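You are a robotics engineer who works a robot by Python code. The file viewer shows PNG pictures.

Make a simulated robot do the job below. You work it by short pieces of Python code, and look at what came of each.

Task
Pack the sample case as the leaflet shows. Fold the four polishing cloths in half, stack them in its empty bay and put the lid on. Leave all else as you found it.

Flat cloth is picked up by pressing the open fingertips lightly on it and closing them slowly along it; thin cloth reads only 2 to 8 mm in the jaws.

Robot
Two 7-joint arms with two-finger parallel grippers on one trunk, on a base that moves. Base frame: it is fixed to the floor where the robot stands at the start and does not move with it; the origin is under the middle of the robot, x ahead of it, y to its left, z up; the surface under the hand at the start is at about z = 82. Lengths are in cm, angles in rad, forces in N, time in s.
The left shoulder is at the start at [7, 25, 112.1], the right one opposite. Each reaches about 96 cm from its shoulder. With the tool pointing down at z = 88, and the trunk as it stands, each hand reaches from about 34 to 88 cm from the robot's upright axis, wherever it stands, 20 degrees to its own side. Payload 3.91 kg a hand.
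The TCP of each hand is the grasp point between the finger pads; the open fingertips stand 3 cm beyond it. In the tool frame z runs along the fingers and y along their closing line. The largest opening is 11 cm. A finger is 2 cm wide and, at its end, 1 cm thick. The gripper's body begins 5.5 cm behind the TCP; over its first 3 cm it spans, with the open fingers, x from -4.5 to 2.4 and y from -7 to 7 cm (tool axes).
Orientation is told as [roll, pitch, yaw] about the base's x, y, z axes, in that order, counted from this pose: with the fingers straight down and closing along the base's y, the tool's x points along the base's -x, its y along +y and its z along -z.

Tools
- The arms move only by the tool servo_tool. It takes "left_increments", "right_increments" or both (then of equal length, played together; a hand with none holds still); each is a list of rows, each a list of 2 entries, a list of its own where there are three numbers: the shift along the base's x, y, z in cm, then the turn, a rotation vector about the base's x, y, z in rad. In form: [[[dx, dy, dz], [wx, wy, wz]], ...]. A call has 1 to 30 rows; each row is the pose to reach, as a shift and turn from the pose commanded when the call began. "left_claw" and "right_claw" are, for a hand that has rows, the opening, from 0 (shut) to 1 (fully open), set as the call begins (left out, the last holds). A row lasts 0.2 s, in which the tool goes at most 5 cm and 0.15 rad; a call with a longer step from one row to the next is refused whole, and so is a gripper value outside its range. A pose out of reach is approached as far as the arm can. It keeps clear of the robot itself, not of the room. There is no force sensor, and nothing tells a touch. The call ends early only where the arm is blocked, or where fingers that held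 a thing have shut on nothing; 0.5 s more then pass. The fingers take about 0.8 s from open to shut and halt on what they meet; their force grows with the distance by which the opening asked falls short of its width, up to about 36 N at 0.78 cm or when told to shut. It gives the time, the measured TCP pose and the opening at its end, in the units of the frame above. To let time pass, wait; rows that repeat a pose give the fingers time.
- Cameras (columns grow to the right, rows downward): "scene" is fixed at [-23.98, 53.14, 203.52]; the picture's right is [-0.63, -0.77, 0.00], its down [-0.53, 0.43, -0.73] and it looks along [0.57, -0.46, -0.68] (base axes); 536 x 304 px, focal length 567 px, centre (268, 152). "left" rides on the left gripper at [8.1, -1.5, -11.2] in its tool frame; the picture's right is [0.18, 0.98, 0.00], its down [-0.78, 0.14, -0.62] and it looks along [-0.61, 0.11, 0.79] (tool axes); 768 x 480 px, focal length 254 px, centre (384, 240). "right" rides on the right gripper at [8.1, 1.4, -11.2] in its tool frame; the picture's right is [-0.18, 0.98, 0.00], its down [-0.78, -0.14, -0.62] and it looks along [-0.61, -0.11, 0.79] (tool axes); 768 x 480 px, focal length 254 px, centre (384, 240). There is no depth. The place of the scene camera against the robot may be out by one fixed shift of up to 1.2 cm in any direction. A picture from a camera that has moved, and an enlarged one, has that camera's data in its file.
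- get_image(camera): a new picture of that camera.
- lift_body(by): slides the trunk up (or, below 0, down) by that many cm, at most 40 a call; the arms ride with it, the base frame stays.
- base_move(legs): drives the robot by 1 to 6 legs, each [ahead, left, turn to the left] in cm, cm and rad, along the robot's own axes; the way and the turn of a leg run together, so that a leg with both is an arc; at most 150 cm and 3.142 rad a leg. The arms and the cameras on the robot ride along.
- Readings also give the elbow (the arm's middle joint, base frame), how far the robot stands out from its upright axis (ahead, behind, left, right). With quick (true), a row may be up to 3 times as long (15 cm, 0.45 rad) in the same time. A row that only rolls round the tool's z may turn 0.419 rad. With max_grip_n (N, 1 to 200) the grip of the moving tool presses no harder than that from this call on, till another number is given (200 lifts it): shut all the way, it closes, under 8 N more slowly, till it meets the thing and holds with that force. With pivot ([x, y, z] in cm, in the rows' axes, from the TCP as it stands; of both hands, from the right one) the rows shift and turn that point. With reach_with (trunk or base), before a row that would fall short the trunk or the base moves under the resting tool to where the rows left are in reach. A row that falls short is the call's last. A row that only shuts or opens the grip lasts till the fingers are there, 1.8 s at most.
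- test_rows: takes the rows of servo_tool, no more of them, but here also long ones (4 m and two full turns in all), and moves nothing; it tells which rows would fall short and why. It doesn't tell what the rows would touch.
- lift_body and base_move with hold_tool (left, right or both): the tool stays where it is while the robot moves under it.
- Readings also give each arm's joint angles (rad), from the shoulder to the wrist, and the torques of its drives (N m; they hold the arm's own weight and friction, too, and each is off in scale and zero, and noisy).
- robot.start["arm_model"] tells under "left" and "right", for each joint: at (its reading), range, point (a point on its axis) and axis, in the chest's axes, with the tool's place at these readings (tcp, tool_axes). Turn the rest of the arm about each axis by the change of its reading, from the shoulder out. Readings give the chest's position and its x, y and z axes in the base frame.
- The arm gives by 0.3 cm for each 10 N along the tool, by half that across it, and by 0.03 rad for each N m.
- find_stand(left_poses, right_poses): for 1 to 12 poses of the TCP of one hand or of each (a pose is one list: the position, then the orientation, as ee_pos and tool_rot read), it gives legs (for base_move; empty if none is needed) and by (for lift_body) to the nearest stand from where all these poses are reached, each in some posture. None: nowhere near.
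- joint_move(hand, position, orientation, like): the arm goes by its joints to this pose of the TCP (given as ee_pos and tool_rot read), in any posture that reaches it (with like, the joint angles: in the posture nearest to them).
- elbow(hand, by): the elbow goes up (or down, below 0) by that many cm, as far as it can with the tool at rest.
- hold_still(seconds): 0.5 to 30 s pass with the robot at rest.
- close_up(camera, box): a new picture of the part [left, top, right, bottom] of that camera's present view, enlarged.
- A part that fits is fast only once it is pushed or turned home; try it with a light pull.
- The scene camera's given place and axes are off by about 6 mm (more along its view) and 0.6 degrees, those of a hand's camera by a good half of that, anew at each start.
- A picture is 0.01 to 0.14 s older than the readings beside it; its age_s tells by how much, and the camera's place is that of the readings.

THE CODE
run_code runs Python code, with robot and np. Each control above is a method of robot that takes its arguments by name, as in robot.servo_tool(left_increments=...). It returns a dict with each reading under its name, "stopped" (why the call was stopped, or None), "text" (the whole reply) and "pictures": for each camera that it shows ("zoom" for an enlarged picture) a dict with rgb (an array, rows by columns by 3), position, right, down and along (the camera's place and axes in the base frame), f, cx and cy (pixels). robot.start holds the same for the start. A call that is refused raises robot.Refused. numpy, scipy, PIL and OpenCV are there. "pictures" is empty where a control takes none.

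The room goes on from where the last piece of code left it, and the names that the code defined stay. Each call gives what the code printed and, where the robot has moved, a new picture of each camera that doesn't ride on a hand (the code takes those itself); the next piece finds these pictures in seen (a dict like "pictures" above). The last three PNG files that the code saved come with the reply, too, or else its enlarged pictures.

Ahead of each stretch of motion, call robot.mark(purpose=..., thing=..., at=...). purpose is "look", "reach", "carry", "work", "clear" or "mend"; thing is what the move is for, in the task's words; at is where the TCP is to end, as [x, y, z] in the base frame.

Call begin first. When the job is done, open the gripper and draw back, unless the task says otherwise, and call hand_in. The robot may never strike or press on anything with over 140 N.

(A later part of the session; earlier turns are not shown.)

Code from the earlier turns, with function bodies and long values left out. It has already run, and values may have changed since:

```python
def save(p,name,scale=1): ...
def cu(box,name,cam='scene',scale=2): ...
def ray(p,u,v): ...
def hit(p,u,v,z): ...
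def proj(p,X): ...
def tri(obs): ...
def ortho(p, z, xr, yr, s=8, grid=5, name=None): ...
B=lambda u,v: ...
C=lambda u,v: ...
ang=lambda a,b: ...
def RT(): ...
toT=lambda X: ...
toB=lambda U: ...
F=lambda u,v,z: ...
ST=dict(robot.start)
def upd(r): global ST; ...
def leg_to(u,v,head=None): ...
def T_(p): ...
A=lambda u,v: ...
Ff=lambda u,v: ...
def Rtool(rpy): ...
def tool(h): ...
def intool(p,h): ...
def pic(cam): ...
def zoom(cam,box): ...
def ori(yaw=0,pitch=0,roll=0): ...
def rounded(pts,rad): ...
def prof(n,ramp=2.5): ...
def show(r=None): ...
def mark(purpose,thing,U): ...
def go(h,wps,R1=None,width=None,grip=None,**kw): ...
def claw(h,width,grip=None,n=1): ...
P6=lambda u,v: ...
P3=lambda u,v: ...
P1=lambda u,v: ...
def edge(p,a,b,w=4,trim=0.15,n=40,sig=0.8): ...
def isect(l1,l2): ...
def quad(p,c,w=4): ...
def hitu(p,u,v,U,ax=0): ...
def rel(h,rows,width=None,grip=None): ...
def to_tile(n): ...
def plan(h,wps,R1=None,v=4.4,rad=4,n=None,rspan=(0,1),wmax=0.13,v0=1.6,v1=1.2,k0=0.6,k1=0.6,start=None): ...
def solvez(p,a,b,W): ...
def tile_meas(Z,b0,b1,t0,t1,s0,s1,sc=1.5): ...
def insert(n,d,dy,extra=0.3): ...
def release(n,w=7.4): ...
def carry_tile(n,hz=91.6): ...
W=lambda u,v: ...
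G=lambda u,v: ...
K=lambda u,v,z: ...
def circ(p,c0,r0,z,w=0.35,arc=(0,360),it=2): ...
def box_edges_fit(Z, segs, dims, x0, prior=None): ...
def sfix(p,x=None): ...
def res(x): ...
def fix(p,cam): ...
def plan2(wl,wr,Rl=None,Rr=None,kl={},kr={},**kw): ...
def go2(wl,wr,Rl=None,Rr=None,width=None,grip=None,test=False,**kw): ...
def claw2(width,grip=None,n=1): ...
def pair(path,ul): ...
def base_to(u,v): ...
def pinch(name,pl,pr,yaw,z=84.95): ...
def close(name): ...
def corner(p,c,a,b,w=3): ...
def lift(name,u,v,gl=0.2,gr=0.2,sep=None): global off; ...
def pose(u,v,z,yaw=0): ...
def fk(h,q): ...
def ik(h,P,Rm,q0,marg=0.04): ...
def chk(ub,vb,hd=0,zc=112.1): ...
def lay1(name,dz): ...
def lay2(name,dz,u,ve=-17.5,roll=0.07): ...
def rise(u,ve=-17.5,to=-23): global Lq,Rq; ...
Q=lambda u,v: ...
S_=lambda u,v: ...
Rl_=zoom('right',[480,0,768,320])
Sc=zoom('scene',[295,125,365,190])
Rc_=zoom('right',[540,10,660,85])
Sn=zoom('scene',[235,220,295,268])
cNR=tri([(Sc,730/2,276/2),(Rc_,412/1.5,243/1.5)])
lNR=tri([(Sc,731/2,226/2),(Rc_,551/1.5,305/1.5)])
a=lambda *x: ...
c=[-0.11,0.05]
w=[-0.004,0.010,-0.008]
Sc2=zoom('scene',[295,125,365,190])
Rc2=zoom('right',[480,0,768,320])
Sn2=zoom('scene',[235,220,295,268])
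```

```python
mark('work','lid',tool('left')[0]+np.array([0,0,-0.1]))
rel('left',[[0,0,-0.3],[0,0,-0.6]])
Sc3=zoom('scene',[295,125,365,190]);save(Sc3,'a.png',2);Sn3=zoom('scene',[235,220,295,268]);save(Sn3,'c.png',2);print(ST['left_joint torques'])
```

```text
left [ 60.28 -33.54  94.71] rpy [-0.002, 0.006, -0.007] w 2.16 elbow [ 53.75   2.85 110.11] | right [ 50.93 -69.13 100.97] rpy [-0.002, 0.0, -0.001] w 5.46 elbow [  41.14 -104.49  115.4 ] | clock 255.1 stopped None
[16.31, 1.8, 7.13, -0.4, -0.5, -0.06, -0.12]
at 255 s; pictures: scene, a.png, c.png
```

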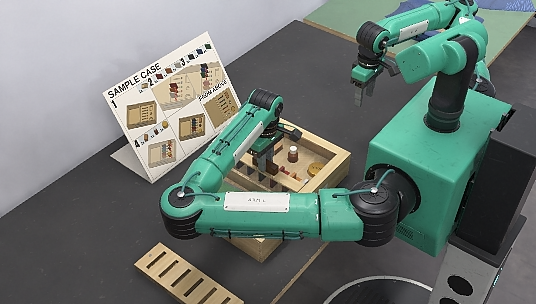

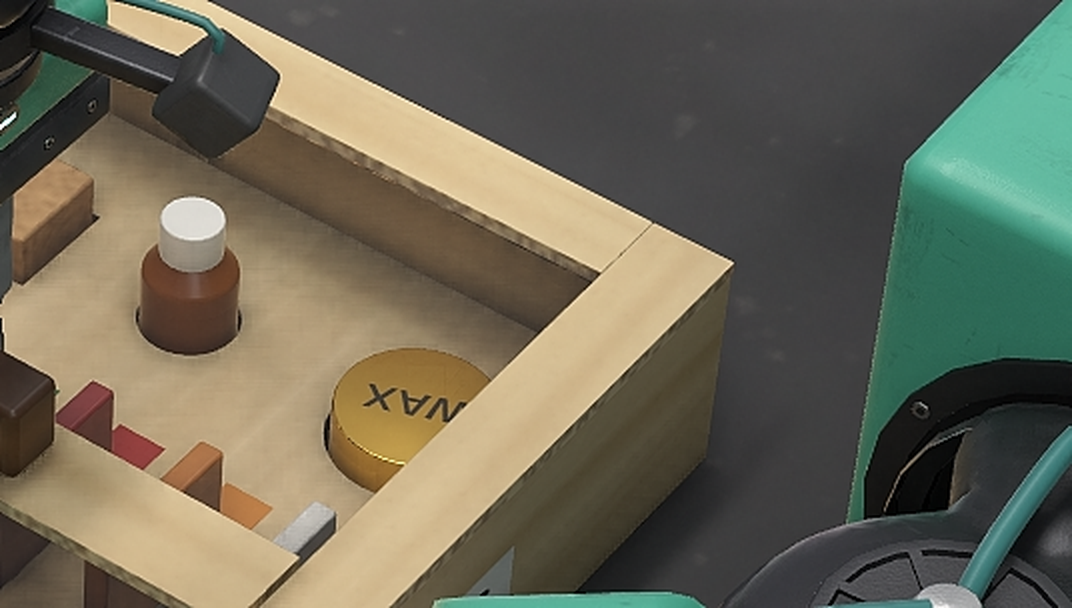

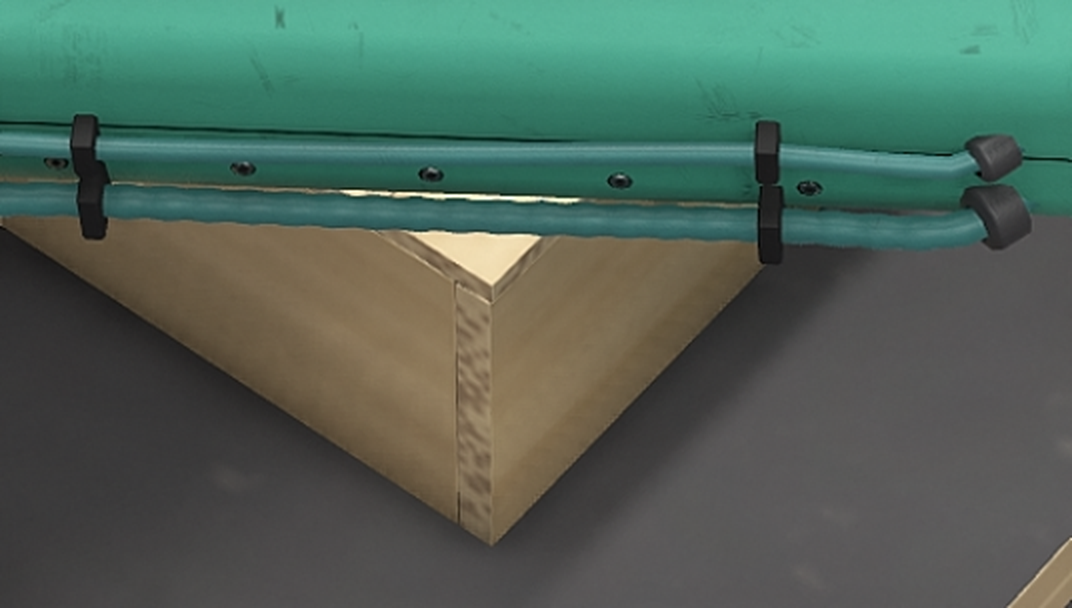

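```python
mark('clear','lid',[52,2,106])
rel('left',[[0,0,0.65]])
claw('left',6)
t,_=tool('left')
go('left',[[t[0],t[1],104],[52,2,106]],ori(),rad=6,width=9)
SF=zoom('scene',[165,105,365,270]);save(SF,'a.png',2.5)
save(zoom('scene',[160,160,290,268]),'b.png',2);save(zoom('scene',[225,100,360,200]),'c.png',2)
```

```text
left [ 60.28 -33.54  94.71] rpy [-0.002, 0.006, -0.007] w 2.16 elbow [ 53.75   2.85 110.11] | right [ 51.06 -69.11 100.91] rpy [-0.002, 0.002, -0.001] w 5.46 elbow [  41.14 -104.49  115.4 ] | clock 255.6 stopped None
left [ 60.32 -33.53  94.75] rpy [-0.002, 0.007, -0.007] w 5.96 elbow [ 53.75   2.85 110.11] | right [ 50.99 -69.12 100.95] rpy [-0.002, 0.0, -0.001] w 5.46 elbow [  41.14 -104.49  115.4 ] | clock 256.4 stopped None
left [ 51.88   2.01 105.99] rpy [0.0, -0.002, 0.001] w 8.97 elbow [ 21.72  20.01 112.6 ] | right [ 51. -69. 101.] rpy [-0.003, 0.0, -0.001] w 5.46 elbow [  41.14 -104.49  115.4 ] | clock 260.0 stopped None
at 260 s; pictures: scene, a.png, b.png, c.png
```

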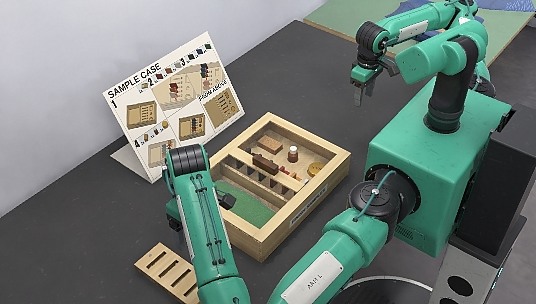

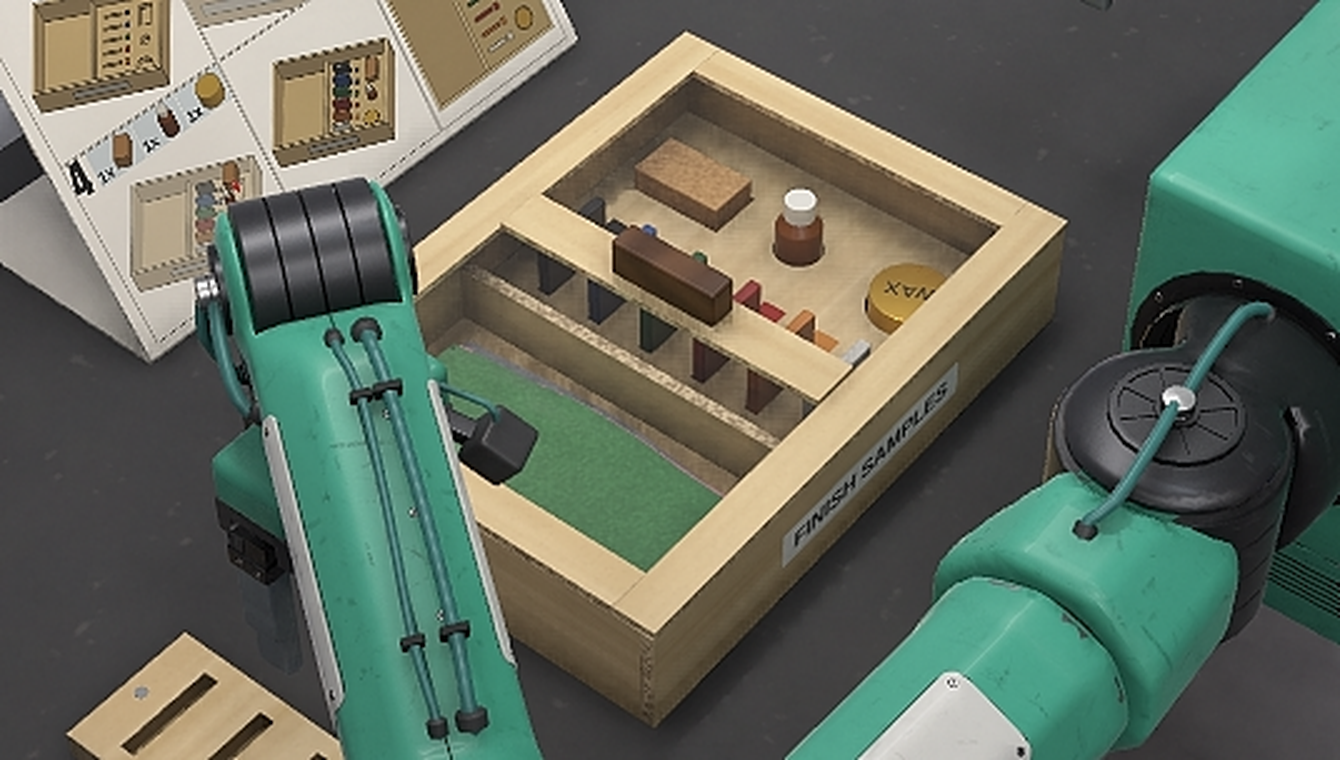

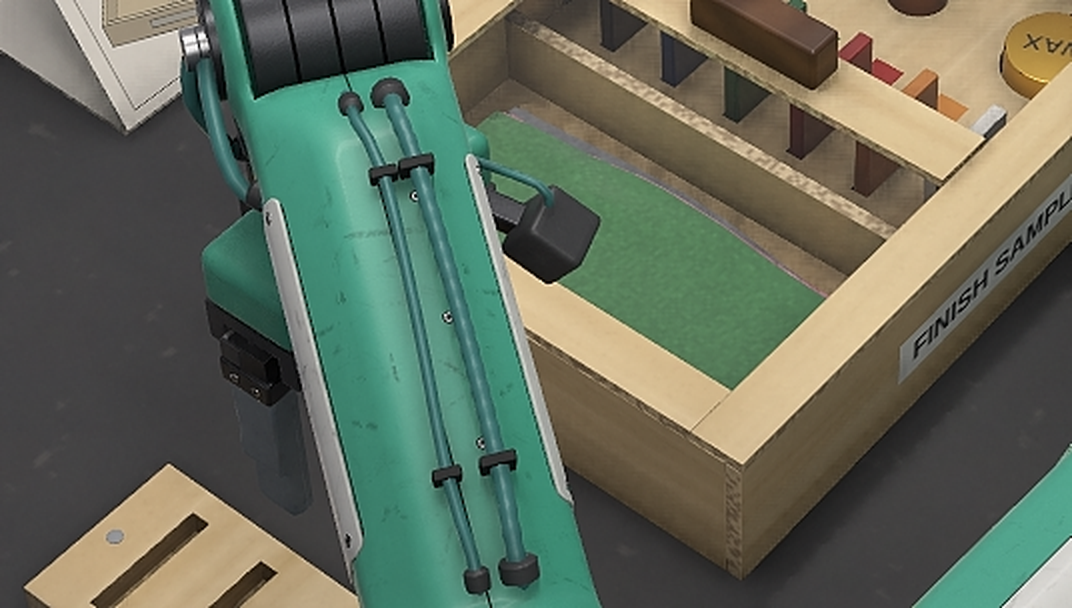

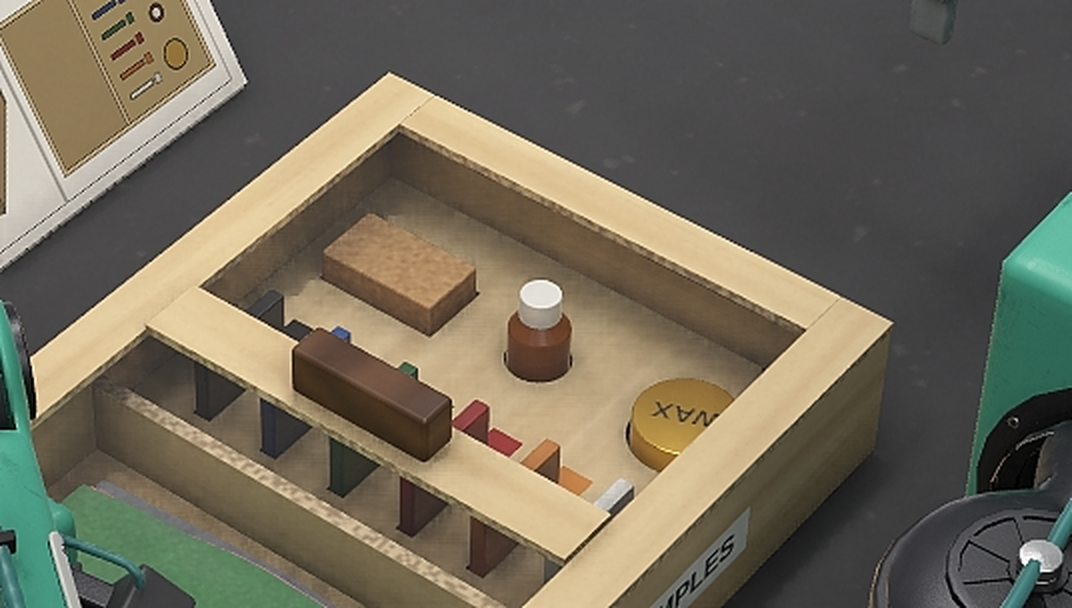

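```python
save(zoom('left',[0,40,330,330]),'a.png',1.6);save(pic('scene'),'b.png',2)
```

```text
at 260 s; pictures: a.png, b.png
```

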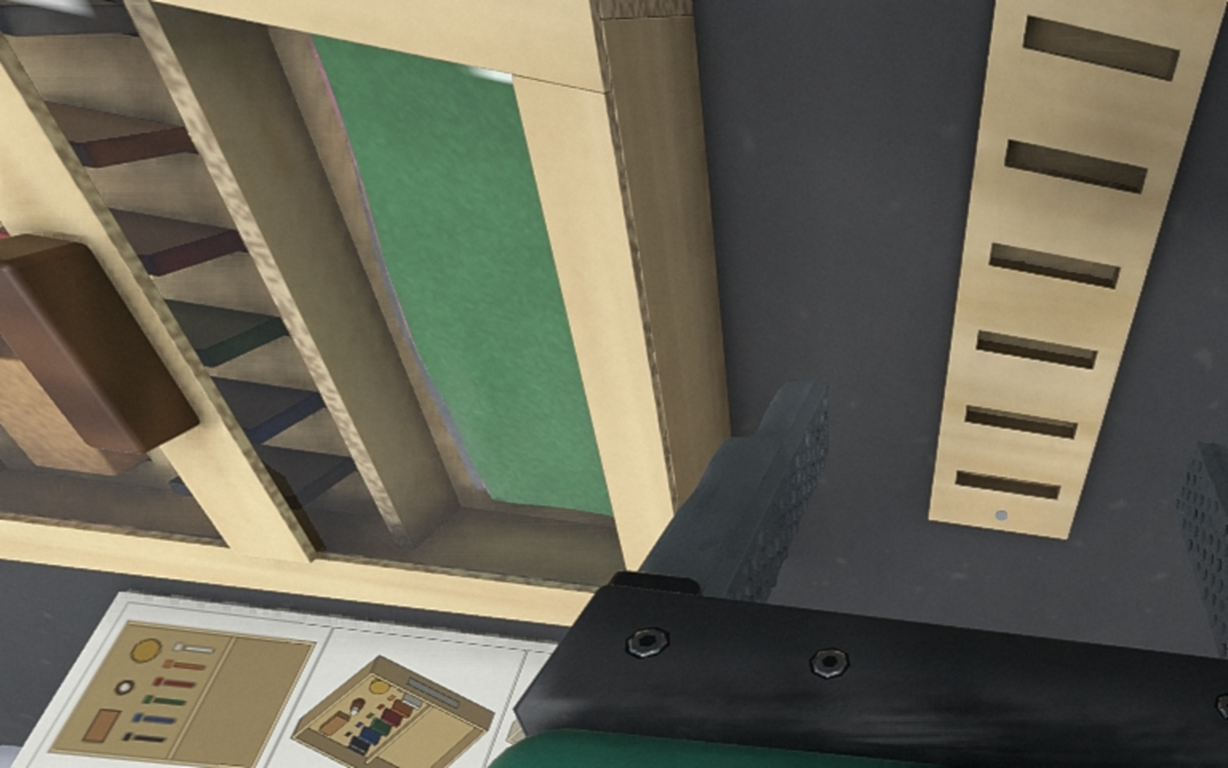

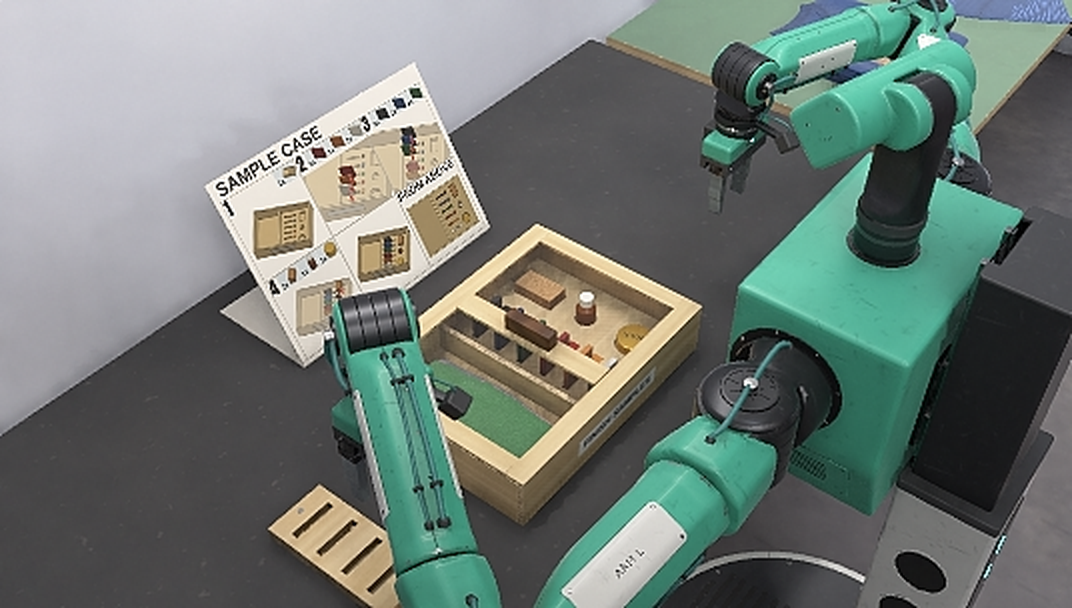

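Request:
hand_in()

```text
Handed in.
```

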